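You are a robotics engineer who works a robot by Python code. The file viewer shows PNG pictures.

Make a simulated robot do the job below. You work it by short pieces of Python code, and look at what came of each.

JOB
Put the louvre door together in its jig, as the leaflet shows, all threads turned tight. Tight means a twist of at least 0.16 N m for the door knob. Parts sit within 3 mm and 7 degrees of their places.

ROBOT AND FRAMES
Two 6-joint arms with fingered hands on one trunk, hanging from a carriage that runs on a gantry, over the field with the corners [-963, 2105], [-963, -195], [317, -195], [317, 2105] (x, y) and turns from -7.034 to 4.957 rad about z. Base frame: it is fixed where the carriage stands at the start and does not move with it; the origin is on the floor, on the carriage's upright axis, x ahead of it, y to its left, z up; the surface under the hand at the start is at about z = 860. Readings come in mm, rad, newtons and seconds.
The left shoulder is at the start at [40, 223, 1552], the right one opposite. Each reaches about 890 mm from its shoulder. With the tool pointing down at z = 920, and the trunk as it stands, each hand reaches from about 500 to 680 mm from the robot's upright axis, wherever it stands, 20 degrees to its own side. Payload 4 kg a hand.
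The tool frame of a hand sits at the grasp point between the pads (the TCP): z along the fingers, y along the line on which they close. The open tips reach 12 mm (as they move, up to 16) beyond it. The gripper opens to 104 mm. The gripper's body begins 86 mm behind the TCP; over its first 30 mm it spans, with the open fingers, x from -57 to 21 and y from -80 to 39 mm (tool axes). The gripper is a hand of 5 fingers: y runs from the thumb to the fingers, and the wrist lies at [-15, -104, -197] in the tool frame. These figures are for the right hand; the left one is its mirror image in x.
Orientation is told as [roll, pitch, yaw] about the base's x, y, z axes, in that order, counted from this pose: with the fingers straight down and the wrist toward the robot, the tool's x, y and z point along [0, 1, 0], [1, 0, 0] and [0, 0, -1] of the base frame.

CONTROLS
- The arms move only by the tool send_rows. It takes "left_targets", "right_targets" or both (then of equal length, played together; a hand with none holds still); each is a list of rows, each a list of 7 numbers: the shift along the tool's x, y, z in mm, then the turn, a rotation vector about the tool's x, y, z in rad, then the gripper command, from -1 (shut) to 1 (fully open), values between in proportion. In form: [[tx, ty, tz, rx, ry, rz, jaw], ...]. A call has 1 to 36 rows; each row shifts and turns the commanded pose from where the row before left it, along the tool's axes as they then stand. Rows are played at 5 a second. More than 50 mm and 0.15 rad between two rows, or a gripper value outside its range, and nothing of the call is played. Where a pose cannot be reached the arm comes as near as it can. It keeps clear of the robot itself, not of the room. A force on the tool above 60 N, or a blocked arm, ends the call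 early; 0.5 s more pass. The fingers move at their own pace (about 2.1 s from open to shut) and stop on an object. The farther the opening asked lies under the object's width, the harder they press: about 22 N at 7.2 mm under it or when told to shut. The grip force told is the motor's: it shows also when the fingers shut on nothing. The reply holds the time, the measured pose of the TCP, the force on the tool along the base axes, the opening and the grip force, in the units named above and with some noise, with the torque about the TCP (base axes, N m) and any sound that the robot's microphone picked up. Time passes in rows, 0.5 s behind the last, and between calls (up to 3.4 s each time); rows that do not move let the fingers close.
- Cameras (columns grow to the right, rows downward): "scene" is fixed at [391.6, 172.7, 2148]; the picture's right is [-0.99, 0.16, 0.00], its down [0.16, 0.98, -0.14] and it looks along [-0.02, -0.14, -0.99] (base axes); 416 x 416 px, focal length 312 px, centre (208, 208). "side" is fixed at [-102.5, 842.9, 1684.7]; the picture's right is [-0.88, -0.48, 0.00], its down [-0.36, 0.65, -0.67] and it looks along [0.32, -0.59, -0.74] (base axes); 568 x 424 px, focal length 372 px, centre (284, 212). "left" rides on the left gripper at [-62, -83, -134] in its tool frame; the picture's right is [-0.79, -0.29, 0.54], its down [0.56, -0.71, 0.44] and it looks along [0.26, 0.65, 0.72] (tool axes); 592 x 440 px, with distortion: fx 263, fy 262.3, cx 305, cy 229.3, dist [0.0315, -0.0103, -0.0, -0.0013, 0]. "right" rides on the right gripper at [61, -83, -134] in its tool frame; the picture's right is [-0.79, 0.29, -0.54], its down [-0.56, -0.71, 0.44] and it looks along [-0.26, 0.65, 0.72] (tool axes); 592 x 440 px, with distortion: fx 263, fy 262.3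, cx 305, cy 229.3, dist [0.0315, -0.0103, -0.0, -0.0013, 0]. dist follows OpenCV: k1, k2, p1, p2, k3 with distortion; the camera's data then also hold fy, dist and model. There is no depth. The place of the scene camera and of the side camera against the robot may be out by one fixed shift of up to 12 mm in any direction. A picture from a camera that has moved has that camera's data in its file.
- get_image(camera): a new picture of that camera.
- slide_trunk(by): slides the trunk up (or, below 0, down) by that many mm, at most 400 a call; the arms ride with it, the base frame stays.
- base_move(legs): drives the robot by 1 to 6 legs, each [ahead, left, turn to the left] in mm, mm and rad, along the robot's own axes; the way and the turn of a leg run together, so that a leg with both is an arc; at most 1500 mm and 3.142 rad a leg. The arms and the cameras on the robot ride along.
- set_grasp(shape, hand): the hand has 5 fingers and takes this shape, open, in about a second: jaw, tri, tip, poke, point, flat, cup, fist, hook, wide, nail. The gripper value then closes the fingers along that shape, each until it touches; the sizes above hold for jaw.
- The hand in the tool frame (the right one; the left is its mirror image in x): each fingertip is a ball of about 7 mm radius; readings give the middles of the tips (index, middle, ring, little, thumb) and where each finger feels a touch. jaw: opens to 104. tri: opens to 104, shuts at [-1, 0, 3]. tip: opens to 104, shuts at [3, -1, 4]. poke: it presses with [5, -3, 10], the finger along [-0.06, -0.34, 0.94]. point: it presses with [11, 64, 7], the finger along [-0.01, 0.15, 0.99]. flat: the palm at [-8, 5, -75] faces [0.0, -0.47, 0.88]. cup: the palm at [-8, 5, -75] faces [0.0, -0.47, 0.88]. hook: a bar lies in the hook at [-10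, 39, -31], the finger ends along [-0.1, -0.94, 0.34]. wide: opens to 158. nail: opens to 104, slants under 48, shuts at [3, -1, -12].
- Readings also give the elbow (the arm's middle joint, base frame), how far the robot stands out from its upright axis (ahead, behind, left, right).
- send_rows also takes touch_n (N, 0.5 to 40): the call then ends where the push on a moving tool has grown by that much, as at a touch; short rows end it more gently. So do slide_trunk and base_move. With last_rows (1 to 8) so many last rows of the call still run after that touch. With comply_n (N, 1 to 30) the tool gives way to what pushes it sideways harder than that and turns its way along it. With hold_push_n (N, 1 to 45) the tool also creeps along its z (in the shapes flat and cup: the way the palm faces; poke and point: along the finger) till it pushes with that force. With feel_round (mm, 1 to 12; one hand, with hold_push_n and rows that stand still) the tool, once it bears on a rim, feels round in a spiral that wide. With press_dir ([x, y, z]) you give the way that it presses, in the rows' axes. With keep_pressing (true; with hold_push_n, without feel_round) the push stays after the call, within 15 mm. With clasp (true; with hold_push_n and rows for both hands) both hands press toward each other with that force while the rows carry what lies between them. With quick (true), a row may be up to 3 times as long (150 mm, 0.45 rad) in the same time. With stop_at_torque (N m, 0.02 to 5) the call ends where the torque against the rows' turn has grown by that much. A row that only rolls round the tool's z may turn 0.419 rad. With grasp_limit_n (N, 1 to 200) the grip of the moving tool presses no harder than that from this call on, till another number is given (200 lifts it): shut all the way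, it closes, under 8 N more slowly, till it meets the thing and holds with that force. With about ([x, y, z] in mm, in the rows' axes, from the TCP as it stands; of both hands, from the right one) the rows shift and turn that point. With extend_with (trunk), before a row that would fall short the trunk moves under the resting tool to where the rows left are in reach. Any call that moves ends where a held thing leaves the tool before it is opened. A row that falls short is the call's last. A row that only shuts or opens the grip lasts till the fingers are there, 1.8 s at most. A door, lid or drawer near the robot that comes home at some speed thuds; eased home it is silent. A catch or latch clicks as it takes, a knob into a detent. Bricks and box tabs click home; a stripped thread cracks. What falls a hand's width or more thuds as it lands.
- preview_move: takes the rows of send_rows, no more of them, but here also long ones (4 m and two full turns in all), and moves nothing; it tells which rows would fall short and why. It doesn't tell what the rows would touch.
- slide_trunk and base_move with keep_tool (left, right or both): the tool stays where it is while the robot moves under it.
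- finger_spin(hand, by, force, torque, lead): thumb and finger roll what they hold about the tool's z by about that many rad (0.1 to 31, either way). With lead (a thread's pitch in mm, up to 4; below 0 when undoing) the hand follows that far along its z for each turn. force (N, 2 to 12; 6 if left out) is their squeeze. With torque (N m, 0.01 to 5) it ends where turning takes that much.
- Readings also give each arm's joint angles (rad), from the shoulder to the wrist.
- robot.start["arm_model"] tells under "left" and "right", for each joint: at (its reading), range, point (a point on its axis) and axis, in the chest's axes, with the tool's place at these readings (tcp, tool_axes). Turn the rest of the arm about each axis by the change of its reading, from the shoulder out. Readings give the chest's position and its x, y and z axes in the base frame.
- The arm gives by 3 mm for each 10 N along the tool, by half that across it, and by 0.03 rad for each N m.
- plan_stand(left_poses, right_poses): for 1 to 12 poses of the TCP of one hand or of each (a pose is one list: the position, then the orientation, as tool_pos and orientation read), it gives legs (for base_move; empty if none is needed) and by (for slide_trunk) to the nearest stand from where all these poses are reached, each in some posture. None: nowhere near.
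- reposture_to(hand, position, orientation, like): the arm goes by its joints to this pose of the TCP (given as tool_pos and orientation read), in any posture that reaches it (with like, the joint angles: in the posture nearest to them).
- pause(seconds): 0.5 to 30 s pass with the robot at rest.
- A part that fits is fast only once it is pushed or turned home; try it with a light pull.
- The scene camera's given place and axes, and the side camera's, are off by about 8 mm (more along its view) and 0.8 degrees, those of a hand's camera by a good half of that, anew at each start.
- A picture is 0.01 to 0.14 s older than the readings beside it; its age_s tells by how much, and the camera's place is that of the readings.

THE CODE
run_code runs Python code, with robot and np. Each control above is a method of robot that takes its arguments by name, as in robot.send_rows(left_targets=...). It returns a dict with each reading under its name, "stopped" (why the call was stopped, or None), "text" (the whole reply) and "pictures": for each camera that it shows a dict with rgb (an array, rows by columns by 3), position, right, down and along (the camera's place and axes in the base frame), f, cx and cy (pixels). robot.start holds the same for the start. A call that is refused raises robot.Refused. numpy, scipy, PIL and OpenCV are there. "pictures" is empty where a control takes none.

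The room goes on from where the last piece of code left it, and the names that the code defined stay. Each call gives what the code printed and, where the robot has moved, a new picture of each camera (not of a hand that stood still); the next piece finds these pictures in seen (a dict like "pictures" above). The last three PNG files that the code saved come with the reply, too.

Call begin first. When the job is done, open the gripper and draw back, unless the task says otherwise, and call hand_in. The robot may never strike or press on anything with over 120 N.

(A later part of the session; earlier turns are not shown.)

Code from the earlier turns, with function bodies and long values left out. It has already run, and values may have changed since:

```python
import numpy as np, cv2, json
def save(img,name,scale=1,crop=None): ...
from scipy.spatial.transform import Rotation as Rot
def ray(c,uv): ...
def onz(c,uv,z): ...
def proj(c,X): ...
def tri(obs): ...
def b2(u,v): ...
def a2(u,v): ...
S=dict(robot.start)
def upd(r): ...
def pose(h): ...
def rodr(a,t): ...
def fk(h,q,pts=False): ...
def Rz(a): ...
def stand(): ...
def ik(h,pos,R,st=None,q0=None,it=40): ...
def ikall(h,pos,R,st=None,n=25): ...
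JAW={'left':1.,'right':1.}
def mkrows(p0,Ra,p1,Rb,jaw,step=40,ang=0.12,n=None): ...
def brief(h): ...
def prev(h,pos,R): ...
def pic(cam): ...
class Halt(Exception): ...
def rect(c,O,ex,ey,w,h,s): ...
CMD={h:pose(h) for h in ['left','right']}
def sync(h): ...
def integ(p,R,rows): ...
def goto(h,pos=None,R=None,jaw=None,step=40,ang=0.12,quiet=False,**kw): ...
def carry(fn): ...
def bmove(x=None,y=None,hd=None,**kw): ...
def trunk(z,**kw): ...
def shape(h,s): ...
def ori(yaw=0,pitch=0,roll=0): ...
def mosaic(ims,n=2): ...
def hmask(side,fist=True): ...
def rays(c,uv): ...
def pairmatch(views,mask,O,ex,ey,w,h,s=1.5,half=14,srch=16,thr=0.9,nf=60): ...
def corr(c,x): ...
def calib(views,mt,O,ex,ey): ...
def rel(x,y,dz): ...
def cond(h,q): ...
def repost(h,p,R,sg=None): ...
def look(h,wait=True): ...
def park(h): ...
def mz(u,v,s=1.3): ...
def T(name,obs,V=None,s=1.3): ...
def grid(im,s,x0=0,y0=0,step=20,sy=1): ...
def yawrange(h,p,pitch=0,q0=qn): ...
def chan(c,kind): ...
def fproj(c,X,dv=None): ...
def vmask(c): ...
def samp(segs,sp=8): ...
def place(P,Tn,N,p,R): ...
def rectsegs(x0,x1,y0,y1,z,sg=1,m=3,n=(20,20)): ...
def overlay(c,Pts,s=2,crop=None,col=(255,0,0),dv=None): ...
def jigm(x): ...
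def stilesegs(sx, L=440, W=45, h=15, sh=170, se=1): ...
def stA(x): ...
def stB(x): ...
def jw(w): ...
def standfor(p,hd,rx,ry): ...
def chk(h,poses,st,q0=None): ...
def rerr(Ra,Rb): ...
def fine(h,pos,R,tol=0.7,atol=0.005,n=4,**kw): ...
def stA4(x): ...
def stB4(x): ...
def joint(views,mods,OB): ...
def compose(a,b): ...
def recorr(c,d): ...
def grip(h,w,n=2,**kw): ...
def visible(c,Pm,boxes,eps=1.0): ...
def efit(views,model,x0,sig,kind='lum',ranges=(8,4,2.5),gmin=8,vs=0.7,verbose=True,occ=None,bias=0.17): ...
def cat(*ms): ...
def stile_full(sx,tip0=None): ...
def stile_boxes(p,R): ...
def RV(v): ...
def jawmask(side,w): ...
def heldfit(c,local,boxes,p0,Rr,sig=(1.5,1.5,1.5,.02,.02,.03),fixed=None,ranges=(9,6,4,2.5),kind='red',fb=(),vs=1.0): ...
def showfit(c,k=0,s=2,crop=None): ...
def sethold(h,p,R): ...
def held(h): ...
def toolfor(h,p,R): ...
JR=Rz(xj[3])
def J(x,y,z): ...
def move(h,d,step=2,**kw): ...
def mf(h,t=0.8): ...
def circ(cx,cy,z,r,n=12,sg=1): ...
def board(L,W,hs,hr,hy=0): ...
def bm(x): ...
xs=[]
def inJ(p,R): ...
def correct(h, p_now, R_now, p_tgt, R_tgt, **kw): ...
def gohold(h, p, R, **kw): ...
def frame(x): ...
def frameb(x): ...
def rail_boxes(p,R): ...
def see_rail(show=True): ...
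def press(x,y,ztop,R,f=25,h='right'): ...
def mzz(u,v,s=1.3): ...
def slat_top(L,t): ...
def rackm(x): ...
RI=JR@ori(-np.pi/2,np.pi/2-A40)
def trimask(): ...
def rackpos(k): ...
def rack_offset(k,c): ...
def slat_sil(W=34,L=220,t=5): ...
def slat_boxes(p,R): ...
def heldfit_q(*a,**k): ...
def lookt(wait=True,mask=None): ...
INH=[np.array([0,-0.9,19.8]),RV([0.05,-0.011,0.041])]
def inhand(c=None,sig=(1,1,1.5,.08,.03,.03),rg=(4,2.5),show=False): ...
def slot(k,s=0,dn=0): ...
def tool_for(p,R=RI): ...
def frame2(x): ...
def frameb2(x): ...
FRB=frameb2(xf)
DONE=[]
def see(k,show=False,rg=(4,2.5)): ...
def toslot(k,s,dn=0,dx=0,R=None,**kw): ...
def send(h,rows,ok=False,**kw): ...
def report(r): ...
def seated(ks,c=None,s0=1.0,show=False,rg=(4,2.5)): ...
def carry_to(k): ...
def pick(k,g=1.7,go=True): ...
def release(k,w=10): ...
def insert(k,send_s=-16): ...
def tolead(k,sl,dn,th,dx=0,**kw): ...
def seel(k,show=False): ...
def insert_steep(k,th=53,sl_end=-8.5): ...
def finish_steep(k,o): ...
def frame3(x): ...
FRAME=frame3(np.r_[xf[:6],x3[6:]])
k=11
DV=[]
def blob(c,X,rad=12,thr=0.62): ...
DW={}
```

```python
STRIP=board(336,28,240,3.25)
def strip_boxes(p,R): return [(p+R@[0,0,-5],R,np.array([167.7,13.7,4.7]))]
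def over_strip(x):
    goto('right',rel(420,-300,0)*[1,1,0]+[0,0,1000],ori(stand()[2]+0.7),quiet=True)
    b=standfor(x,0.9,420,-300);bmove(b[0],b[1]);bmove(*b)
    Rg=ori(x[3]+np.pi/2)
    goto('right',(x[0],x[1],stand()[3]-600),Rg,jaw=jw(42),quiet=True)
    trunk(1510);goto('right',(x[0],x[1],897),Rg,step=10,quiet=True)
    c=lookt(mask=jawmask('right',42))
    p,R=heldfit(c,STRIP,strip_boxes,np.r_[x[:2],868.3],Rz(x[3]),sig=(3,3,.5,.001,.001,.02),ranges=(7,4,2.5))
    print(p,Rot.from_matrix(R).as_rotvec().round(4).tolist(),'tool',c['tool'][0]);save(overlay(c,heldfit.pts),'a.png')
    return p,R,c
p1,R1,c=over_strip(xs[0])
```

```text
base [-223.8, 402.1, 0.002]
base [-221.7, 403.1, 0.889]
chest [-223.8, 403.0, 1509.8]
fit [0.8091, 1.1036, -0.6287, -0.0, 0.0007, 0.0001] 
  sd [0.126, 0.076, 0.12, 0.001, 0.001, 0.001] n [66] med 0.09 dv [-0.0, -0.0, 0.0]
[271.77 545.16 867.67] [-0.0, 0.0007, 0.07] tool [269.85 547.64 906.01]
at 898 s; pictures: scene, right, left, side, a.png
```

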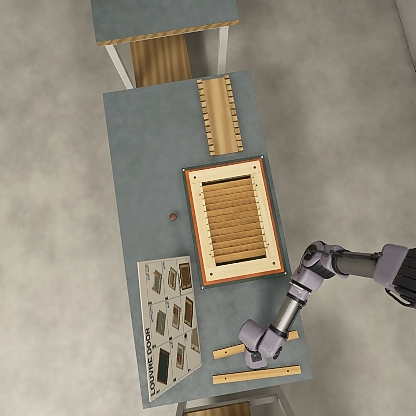

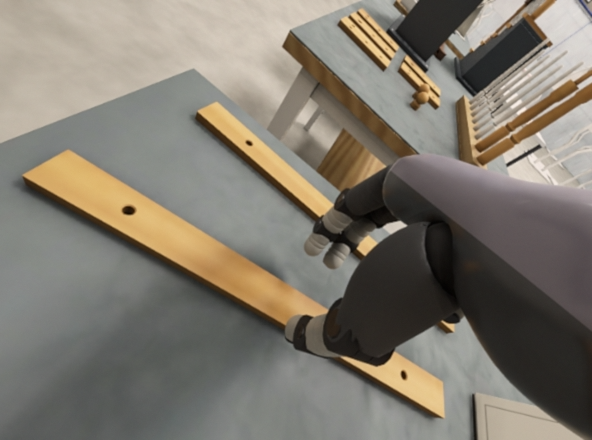

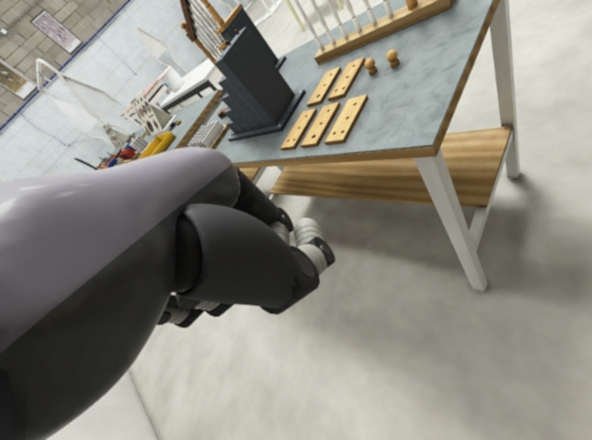

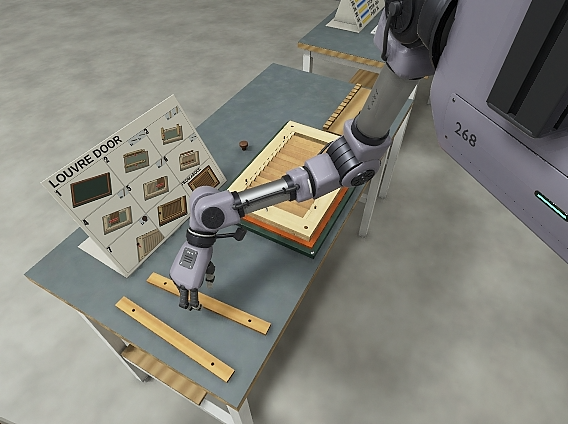

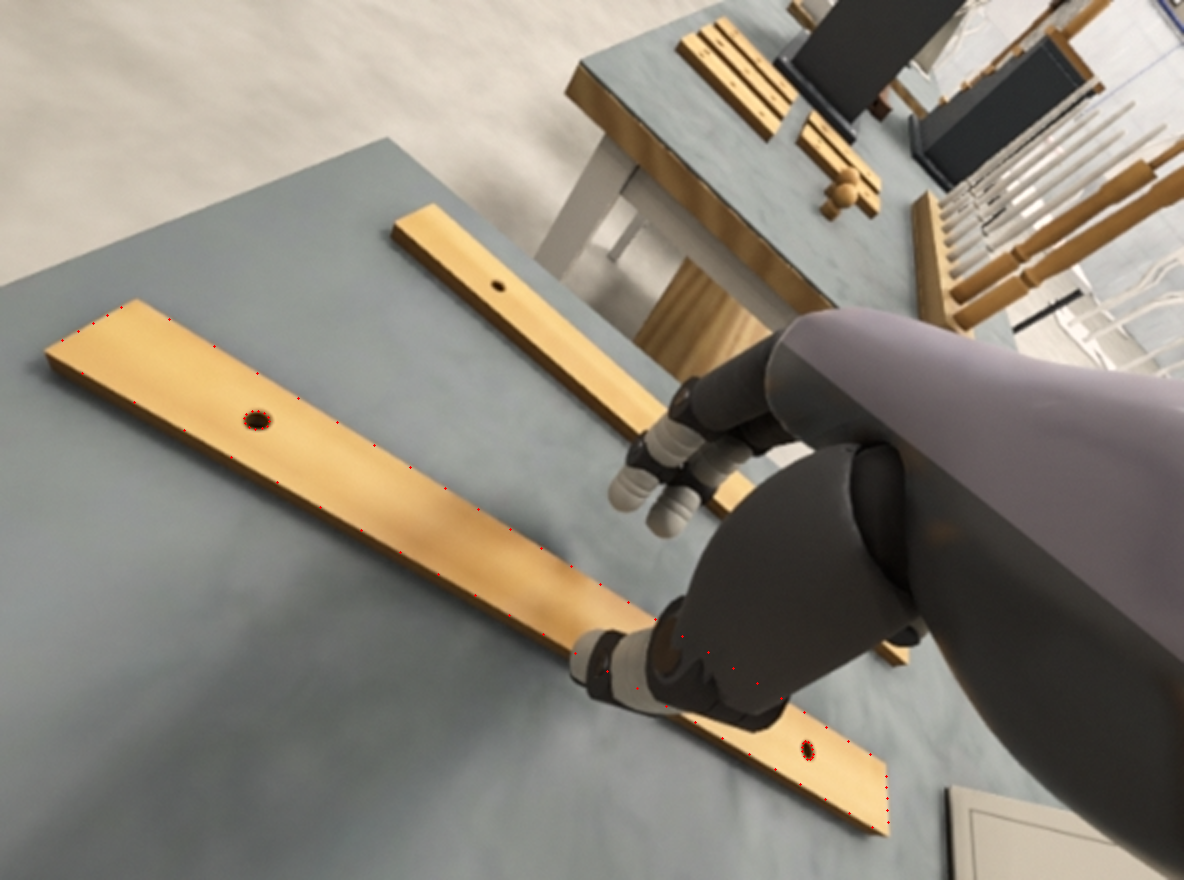

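```python
def grab_strip(p,R,c):
    CMD['right']=c['tool'];Rg=ori(Rot.from_matrix(R).as_rotvec()[2]+np.pi/2,-0.025)
    pg=p+R@[-1,0,0]
    goto('right',np.r_[pg[:2],879],Rg,jaw=jw(37),step=8,quiet=True)
    r=goto('right',np.r_[pg[:2],867],Rg,step=1.5,touch_n=4);
    if not r['stopped']: raise Halt('no table')
    F=mf('right',0.5);print('F',F)
    if F[2]>2: move('right',(0,0,0.3),quiet=True)
    grip('right',14,3)
    move('right',(0,0,12),3,quiet=True)
    c=lookt(mask=jawmask('right',30));pt,Rt=c['tool'];print(S['right_mean force'],S['right_width'],S['right_grasp_force'])
    ps,Rs=heldfit(c,STRIP,strip_boxes,p+[0,0,12],R,sig=(1.5,1.5,1.5,.08,.03,.04),ranges=(8,6,4,2.5))
    INH[0]=Rt.T@(ps-pt);INH[1]=Rt.T@Rs;print(INH[0],ps,Rot.from_matrix(Rs).as_rotvec().round(3).tolist())
    save(overlay(c,heldfit.pts),'a.png')
grab_strip(p1,R1,c)
```

```text
>> touch
right pos [271. 546. 873.] ori [-0.003, -0.028, 1.642] F [-0.5  0.6  0.8] T [-0.01  0.02  0.  ] w 37.7 g 0.1 stop: stopped in row 7 (right hand): the force on the tool changed by as much as was asked; the commanded pose now lies on the row's line, as far along as the tool got
F [-0.27 -0.03  0.28]
right pos [270.9 545.8 873.4] ori [-0.003, -0.03, 1.642] F [-0.1  0.3  1.5] T [-0.05 -0.01  0.  ] w 21.2 g 21.9 stop: None
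  tips [[7.1, 18.4, 4.1], [-9.9, 17.5, 4.4], [-26.7, -6.3, -64.1], [-41.6, -8.3, -67.5], [-0.8, -19.2, 2.7]] [('right_touch', [[6.3, 13.6, 5.3], [-10.1, 12.9, 5.3], None, None, [0.1, -14.7, 4.2]])]
[-0.22, -0.2, -0.67] 17.3 8.8
fit [-0.8696, -2.8988, -3.4842, 0.227, -0.0102, 0.0033] 
  sd [0.164, 0.071, 0.104, 0.01, 0.002, 0.001] n [69] med 0.11 dv [0.0, 0.0, 0.0]
[-0.6  -4.07  7.84] [270.9  542.26 876.19] [0.227, -0.017, 0.073]
at 905 s; pictures: scene, right, side, a.png
```

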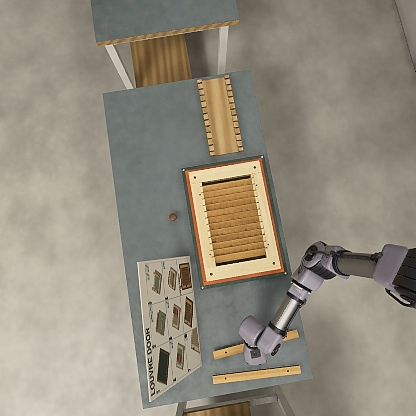

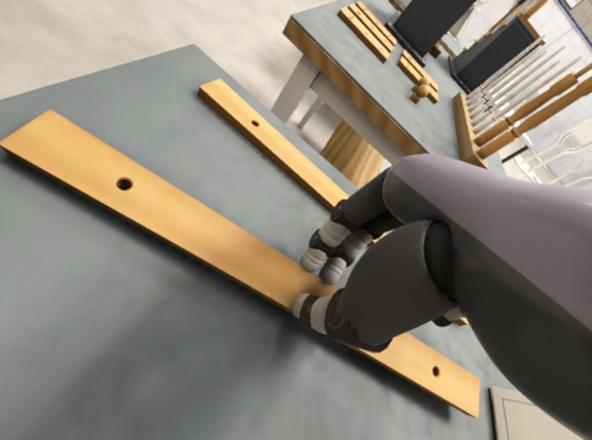

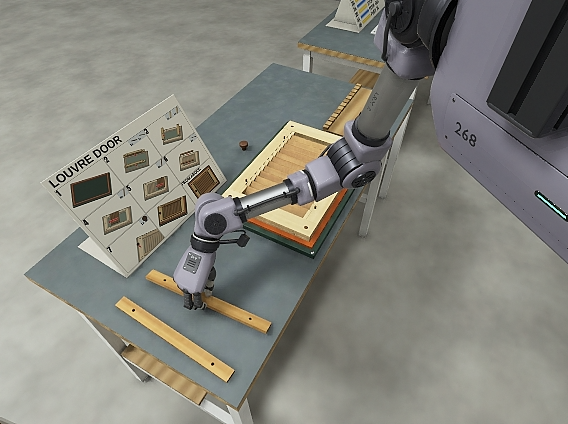

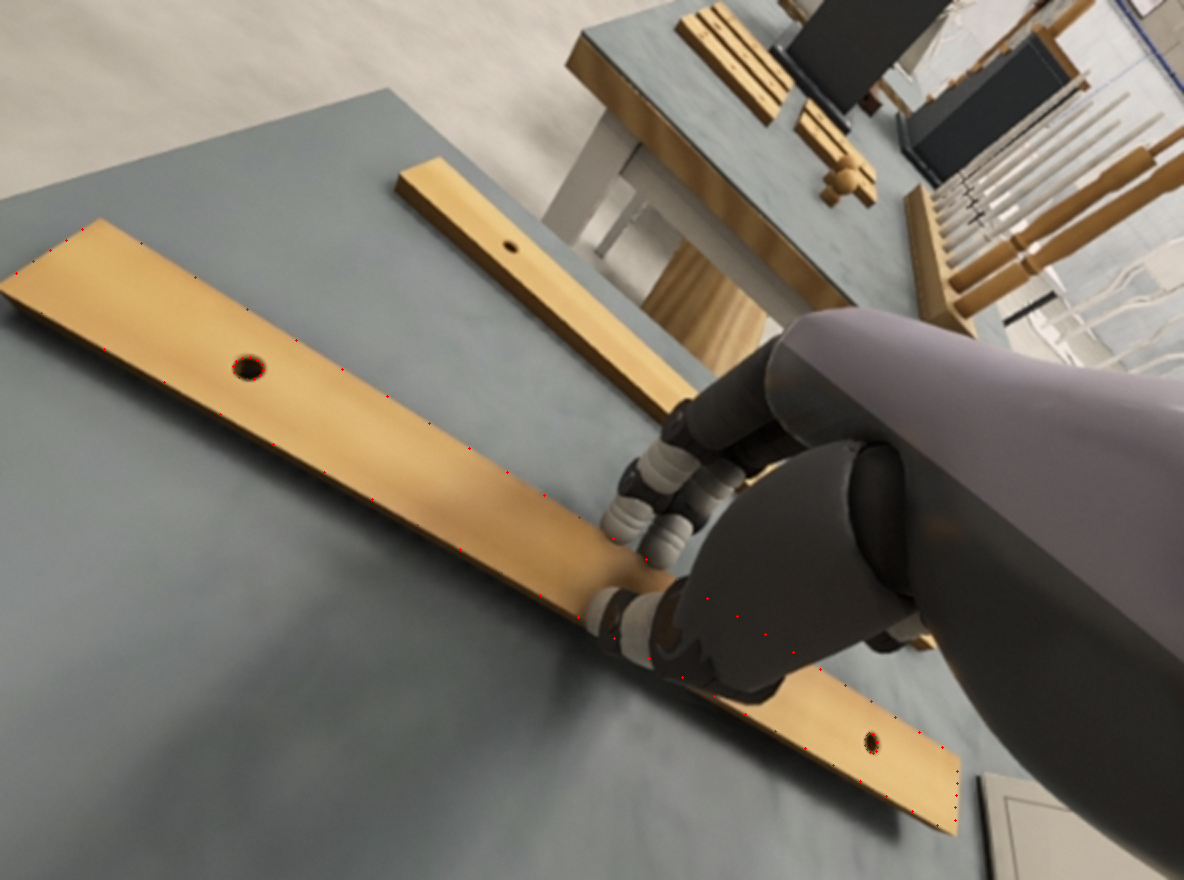

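```python
move('right',(0,0,-7),2,touch_n=5)
grip('right',42,2)
move('right',(0,0,35),8,quiet=True)
c=lookt(mask=jawmask('right',42))
p1,R1=heldfit(c,STRIP,strip_boxes,p1+[0,-2,0],R1,sig=(3,4,.5,.001,.001,.03),ranges=(8,5,2.5));print(p1,Rot.from_matrix(R1).as_rotvec())
shape('right','nail');grip('right',38,3)
c2=lookt();save(c2,'a.png',2)
grip('right',27,2);c2=lookt();save(c2,'b.png',2)
```

```text
right pos [271.7 546.3 879.7] ori [-0.003, -0.03, 1.642] F [-0.4 -0.3  0.7] T [-0.06  0.01 -0.02] w 16.0 g 6.7 stop: None
right pos [271.6 546.1 877.5] ori [-0.003, -0.03, 1.642] F [-0.8  0.7 -0.1] T [-0.01 -0.03 -0.03] w 41.3 g 0.0 stop: None
  tips [[7.9, 26.5, 3.8], [-10.5, 27.2, 3.8], [-26.0, -6.4, -54.8], [-41.5, -9.3, -62.0], [-0.3, -29.0, 3.4]] []
fit [-0.3473, -1.1745, 0.0404, -0.0, 0.0004, 0.0044] 
  sd [0.122, 0.082, 0.137, 0.001, 0.001, 0.001] n [63] med 0.09 dv [0.0, 0.0, -0.0]
[271.42 541.99 867.71] [-0.    0.    0.07]
right pos [269.  546.  911.9] ori [-0.003, -0.03, 1.642] F [ 0.4 -0.6 -0.3] T [-0.05 -0.03 -0.04] w 38.0 g 0.0 stop: None
  tips [[7.9, 26.1, -11.7], [-10.0, -3.9, -46.6], [-26.0, -6.4, -54.8], [-41.5, -9.3, -62.0], [1.2, -27.2, -12.8]] []
right pos [269.  546.  911.9] ori [-0.003, -0.03, 1.642] F [0.6 0.2 0.3] T [-0.01 -0.02  0.04] w 26.7 g 0.0 stop: None
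  tips [[7.5, 19.2, -11.3], [-10.0, -3.9, -46.6], [-26.0, -6.4, -54.8], [-42.7, -10.1, -62.0], [0.3, -21.1, -12.4]] []
at 915 s; pictures: scene, right, side, a.png, b.png
```

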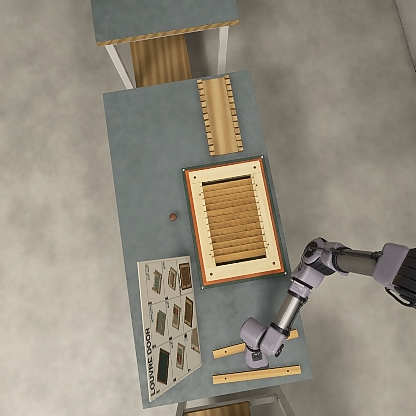

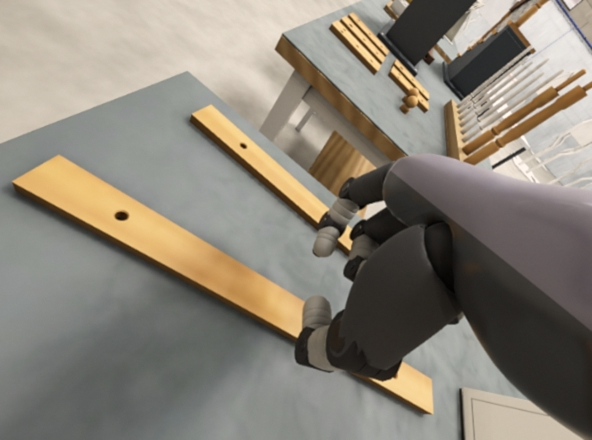

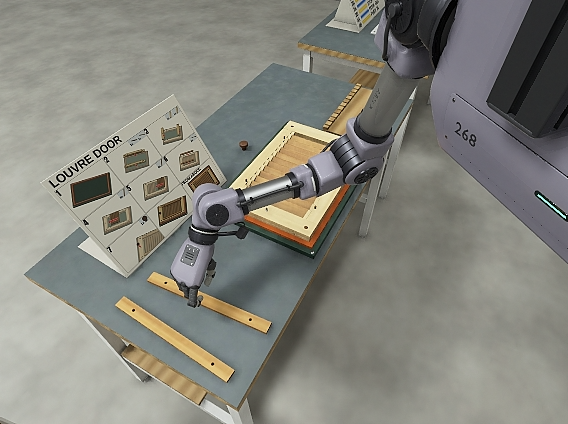

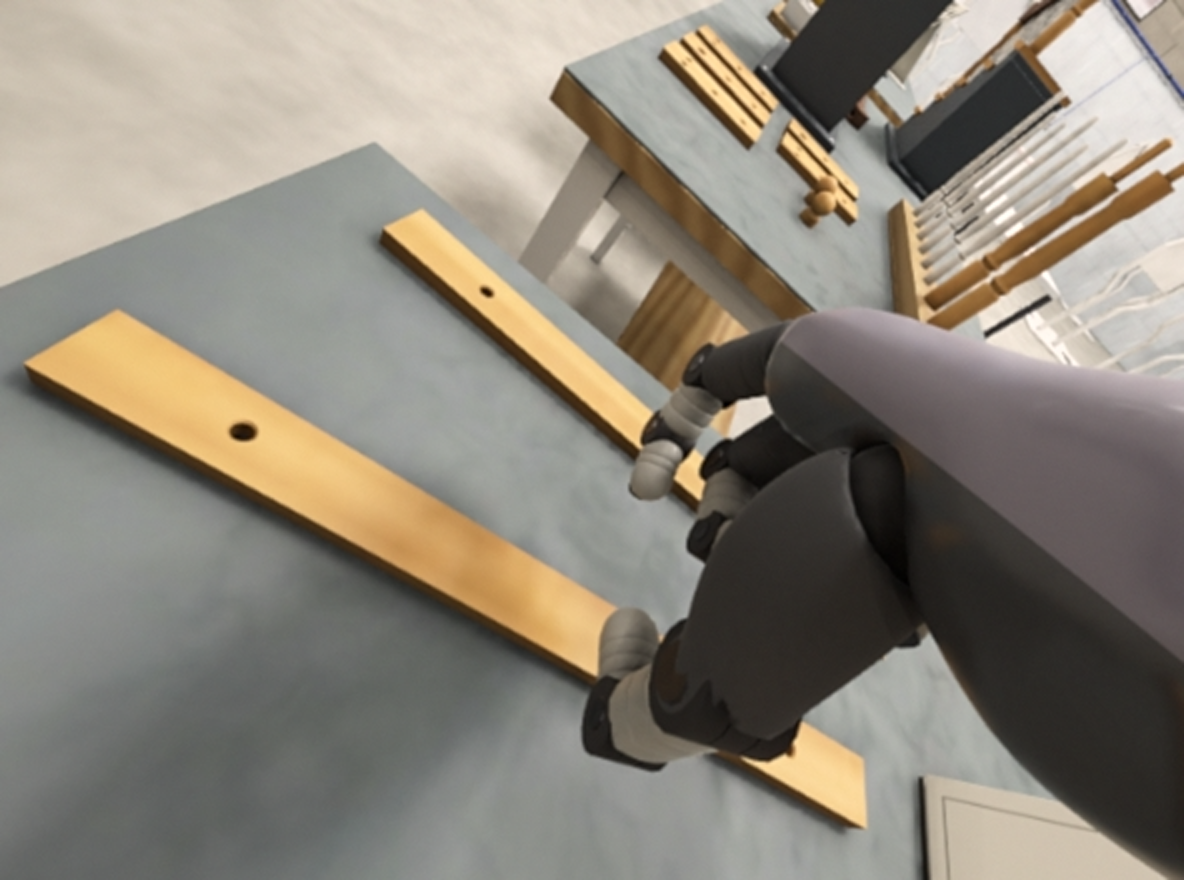

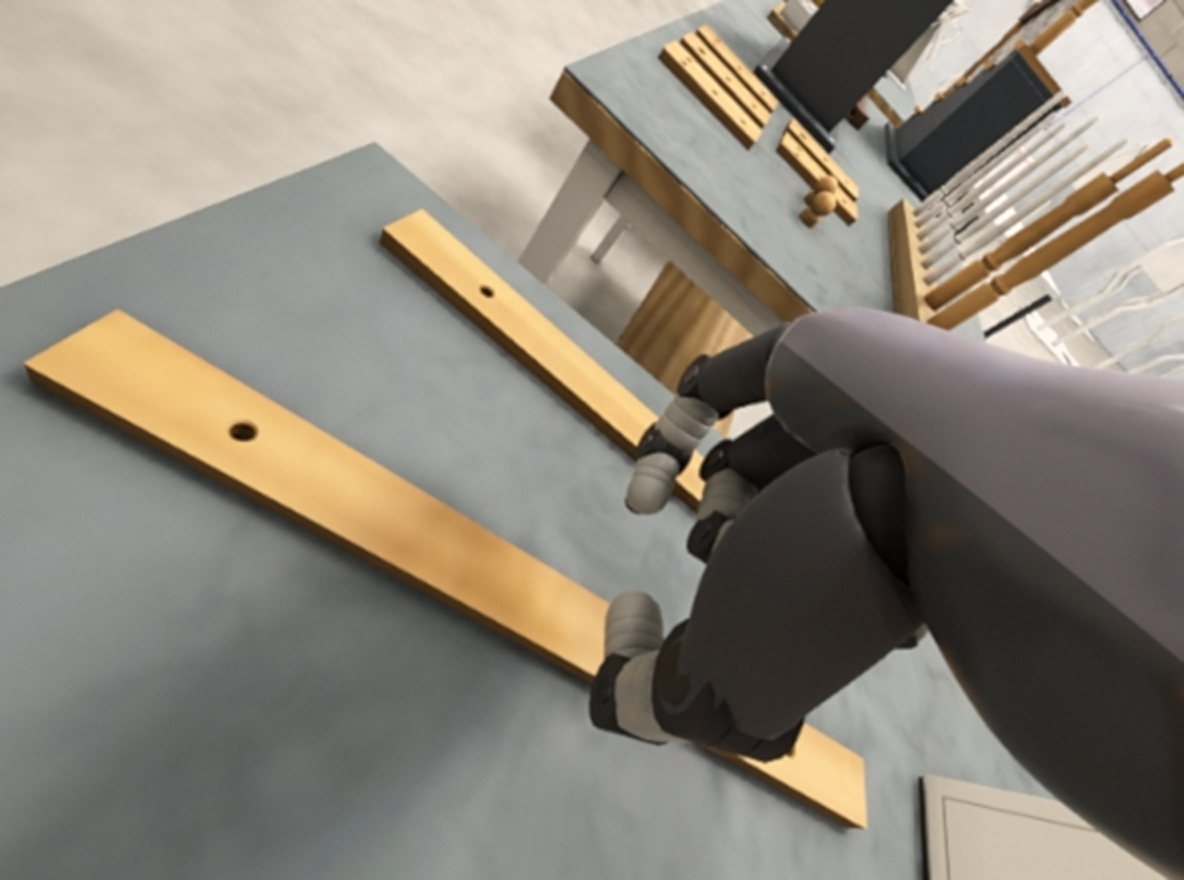

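```python
import inspect
r=robot.pause(seconds=0.5); print(r['text'])
c=lookt(); save(c['rgb'],'a.png',2)
```

```text
time: 915.8
left_tool_pos: [-249.3, 874.6, 1081.4]
left_orientation: [-0.001, -0.104, 0.864]
left_wrist_force: [-0.2, -0.7, 0.7]
left_mean force: [-0.17, 0.0, -0.27]
left_ft_torque: [-0.03, -0.01, 0.01]
left_width: 0.0
left_grasp_force: 0.2
left_shape: fist
left_fingertips: [[-6.8, -5.5, -57.2], [10.4, -6.9, -56.5], [26.3, -10.4, -62.5], [41.8, -11.3, -66.4], [-19.7, 17.5, -18.2]]
left_joint angles: [-0.485, 0.351, 0.0, 2.335, 0.147, -1.084, 0.246]
left_elbow: [-542.1, 551.1, 1211.5]
right_tool_pos: [269.0, 546.0, 911.9]
right_orientation: [-0.003, -0.03, 1.642]
right_wrist_force: [-0.2, 0.0, 0.1]
right_mean force: [-0.39, 0.33, -0.45]
right_ft_torque: [0.03, 0.03, -0.03]
right_width: 26.4
right_grasp_force: 0.1
right_shape: nail
right_fingertips: [[8.3, 19.9, -12.6], [-10.0, -3.9, -46.6], [-26.0, -6.4, -54.8], [-42.7, -10.1, -62.0], [0.3, -21.1, -12.4]]
right_joint angles: [-0.07, 0.279, 0.0, 1.602, 0.785, -1.058, -0.894]
right_elbow: [50.7, 237.7, 1180.0]
trunk travel left (down, up): [-684.0, 116.0]
robot x, y, heading: [-221.7, 403.1, 0.889]
stands out: [482.0, 151.0, 407.0, 431.0]
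chest position: [-223.8, 403.0, 1509.8]
chest axes: [[0.6323, 0.7747, 0.0], [-0.7747, 0.6323, 0.0], [0.0, 0.0, 1.0]]
at 916 s; pictures: scene, side, a.png
```

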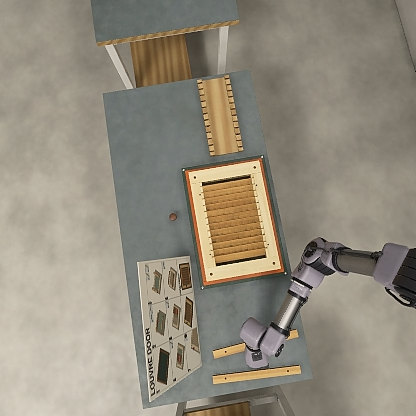

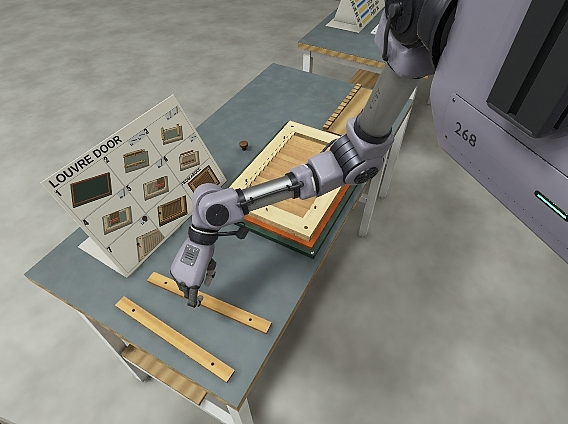

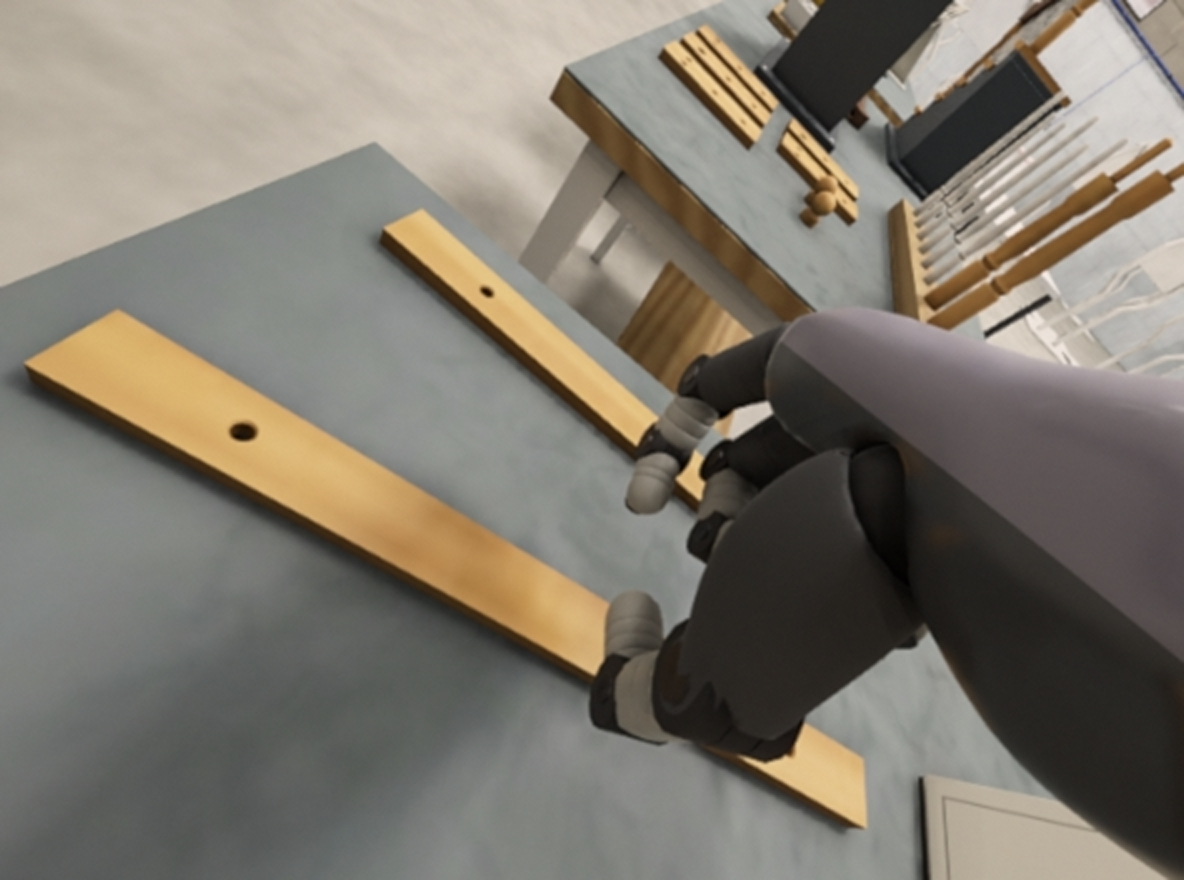

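```python
move('right',(0,0,15),8,quiet=True)
for s in ['jaw','tri']:
    shape('right',s)
    for w in [40,28,20]:
        grip('right',w,2)
grip('right',28,2)
c=lookt(); save(c['rgb'],'a.png',2)
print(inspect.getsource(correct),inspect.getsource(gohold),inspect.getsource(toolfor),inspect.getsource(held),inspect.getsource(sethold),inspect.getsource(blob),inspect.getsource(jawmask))
```

```text
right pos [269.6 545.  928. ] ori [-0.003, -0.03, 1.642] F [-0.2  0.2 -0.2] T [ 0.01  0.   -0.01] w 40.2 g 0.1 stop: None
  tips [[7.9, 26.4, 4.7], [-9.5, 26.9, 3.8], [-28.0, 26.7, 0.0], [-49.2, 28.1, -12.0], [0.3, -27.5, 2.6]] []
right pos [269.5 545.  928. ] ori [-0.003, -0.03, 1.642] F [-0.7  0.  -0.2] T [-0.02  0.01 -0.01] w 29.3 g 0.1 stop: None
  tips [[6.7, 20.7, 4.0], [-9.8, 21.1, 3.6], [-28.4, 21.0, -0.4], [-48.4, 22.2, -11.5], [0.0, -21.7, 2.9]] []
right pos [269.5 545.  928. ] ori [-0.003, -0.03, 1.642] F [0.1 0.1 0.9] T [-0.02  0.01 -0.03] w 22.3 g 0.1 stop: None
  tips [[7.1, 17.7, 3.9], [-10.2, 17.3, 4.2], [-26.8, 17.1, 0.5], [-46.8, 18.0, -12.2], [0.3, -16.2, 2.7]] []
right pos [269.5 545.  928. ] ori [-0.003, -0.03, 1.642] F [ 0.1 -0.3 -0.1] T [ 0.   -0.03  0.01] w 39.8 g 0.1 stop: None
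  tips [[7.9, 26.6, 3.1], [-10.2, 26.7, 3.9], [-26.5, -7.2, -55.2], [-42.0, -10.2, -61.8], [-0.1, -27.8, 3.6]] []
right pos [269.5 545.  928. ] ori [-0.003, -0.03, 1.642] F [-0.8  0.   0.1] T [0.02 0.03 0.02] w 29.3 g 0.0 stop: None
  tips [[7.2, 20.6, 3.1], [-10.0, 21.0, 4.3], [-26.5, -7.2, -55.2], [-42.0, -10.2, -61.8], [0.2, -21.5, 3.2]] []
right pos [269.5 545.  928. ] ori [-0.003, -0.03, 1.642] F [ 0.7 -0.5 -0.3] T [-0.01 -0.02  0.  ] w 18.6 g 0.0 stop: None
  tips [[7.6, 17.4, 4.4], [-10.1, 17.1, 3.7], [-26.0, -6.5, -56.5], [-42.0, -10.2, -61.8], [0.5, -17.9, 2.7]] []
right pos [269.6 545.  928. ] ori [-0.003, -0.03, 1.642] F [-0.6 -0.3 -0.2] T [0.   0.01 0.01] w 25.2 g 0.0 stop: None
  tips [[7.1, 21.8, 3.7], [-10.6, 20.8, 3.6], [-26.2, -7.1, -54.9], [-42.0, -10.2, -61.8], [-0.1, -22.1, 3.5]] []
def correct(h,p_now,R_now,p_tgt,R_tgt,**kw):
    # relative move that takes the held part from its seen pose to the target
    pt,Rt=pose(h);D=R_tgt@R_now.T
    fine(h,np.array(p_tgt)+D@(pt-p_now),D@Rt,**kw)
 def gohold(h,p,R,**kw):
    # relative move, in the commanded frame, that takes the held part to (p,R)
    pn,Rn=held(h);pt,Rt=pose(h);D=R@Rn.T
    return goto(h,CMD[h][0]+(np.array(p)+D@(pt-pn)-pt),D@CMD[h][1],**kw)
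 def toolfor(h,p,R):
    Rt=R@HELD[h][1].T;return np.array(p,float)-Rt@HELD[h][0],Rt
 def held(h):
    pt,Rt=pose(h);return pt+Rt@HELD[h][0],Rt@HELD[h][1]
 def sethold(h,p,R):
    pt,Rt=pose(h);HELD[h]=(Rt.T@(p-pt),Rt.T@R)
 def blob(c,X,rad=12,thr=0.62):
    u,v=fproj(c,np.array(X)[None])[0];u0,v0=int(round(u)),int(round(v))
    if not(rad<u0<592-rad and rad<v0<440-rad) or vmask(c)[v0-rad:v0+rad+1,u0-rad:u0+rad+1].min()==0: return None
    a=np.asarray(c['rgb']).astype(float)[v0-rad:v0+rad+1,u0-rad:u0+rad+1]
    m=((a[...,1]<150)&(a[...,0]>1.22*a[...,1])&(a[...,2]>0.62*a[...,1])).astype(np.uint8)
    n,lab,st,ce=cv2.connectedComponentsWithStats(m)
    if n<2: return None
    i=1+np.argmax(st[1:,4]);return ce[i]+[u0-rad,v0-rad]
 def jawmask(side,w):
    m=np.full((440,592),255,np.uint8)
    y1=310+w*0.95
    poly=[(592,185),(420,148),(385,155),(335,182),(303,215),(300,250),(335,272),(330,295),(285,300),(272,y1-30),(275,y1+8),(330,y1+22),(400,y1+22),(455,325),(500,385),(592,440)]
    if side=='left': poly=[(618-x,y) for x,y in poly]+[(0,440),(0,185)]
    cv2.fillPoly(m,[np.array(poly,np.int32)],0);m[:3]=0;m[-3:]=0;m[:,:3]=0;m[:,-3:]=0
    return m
at 930 s; pictures: scene, right, side, a.png
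```

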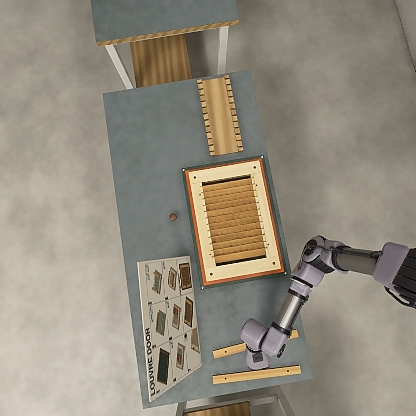

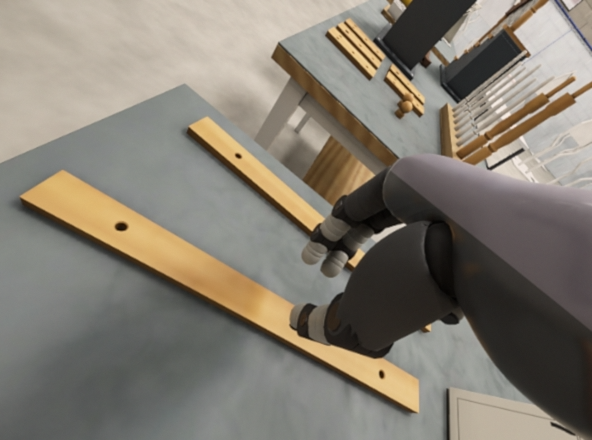

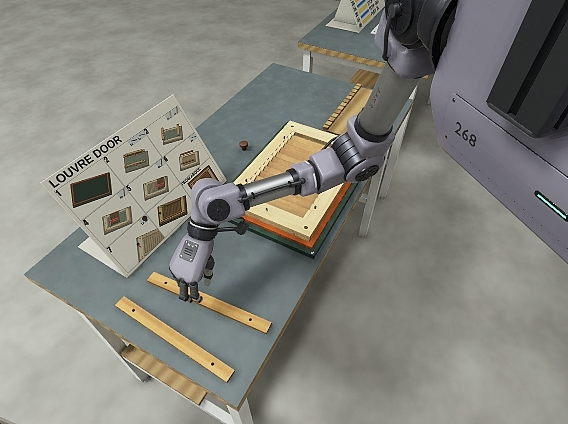

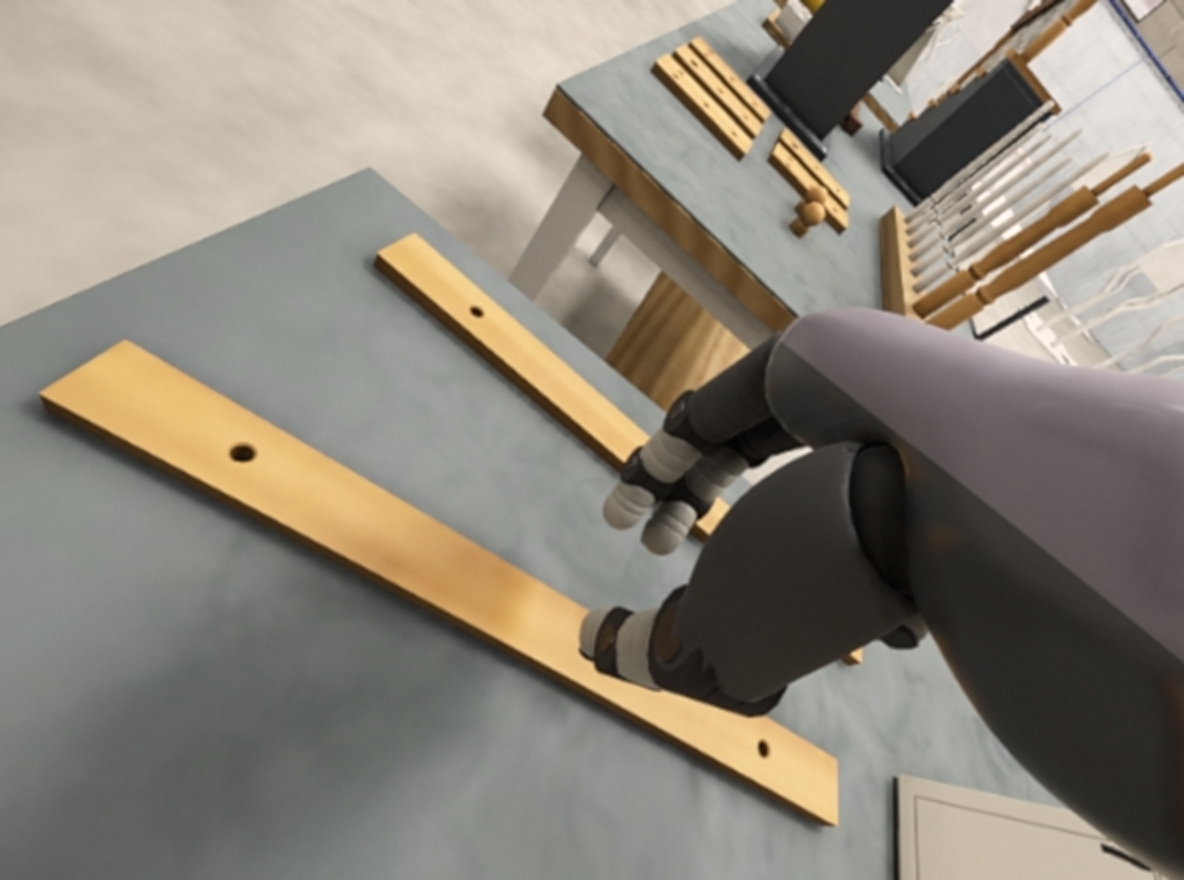

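```python
shape('right','nail');grip('right',40,2)
goto('right',(p1[0],p1[1],897),ori(0.074+np.pi/2-0.17,0.0),step=8,quiet=True)
c=lookt(mask=jawmask('right',42))
p1,R1=heldfit(c,STRIP,strip_boxes,p1,R1,sig=(3,3,.5,.001,.001,.02),ranges=(7,4,2.5))
print(p1,Rot.from_matrix(R1).as_rotvec().round(4).tolist(),'tool',c['tool'][0]);save(overlay(c,heldfit.pts),'a.png')
def nail_down(p,R,c):
    CMD['right']=c['tool'];Rg=ori(Rot.from_matrix(R).as_rotvec()[2]+np.pi/2-0.17,0.0)
    pg=p-Rg@[4,-0.6,0]
    goto('right',np.r_[pg[:2],880],Rg,step=8,quiet=True)
    goto('right',np.r_[pg[:2],864],Rg,step=4,quiet=True,touch_n=5)
    brief('right')
    r=send('right',[[0,0,0,0,0,0,JAW['right']]]*8,hold_push_n=3);brief('right');print(S['right_fingertips'],S.get('right_mean force'))
nail_down(p1,R1,c)
c=lookt(); save(c['rgb'],'b.png',2)
```

```text
right pos [269.6 545.  928. ] ori [-0.003, -0.03, 1.642] F [-0.5  0.2  0. ] T [-0.04  0.01 -0.03] w 39.4 g 0.0 stop: None
  tips [[8.1, 26.1, -12.2], [-10.1, -3.4, -46.8], [-26.2, -7.1, -54.9], [-42.0, -10.2, -61.8], [0.2, -28.1, -13.3]] []
fit [0.9093, -0.1267, 0.5578, 0.0, -0.0003, 0.0013] 
  sd [0.108, 0.114, 0.199, 0.001, 0.001, 0.001] n [44] med 0.11 dv [-0.0, 0.0, -0.0]
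[272.33 541.86 868.27] [0.0, 0.0008, 0.0757] tool [271.61 541.23 897.3 ]
right pos [275.8 542.8 863.5] ori [0.004, 0.002, 1.473] F [0.4 0.  0.5] T [ 0.   -0.03 -0.01] w 39.2 g 0.1 stop: None
right pos [275.1 543.2 855.6] ori [0.004, 0.002, 1.473] F [-1.  -0.4  2.8] T [-0.01  0.02  0.05] w 39.2 g 0.1 stop: None
[[8.1, 26.1, -12.2], [-10.1, -3.4, -46.8], [-26.2, -7.1, -54.9], [-42.0, -10.2, -61.8], [0.2, -28.1, -13.3]] [-0.2, -0.2, 0.13]
at 939 s; pictures: scene, right, side, a.png, b.png
```

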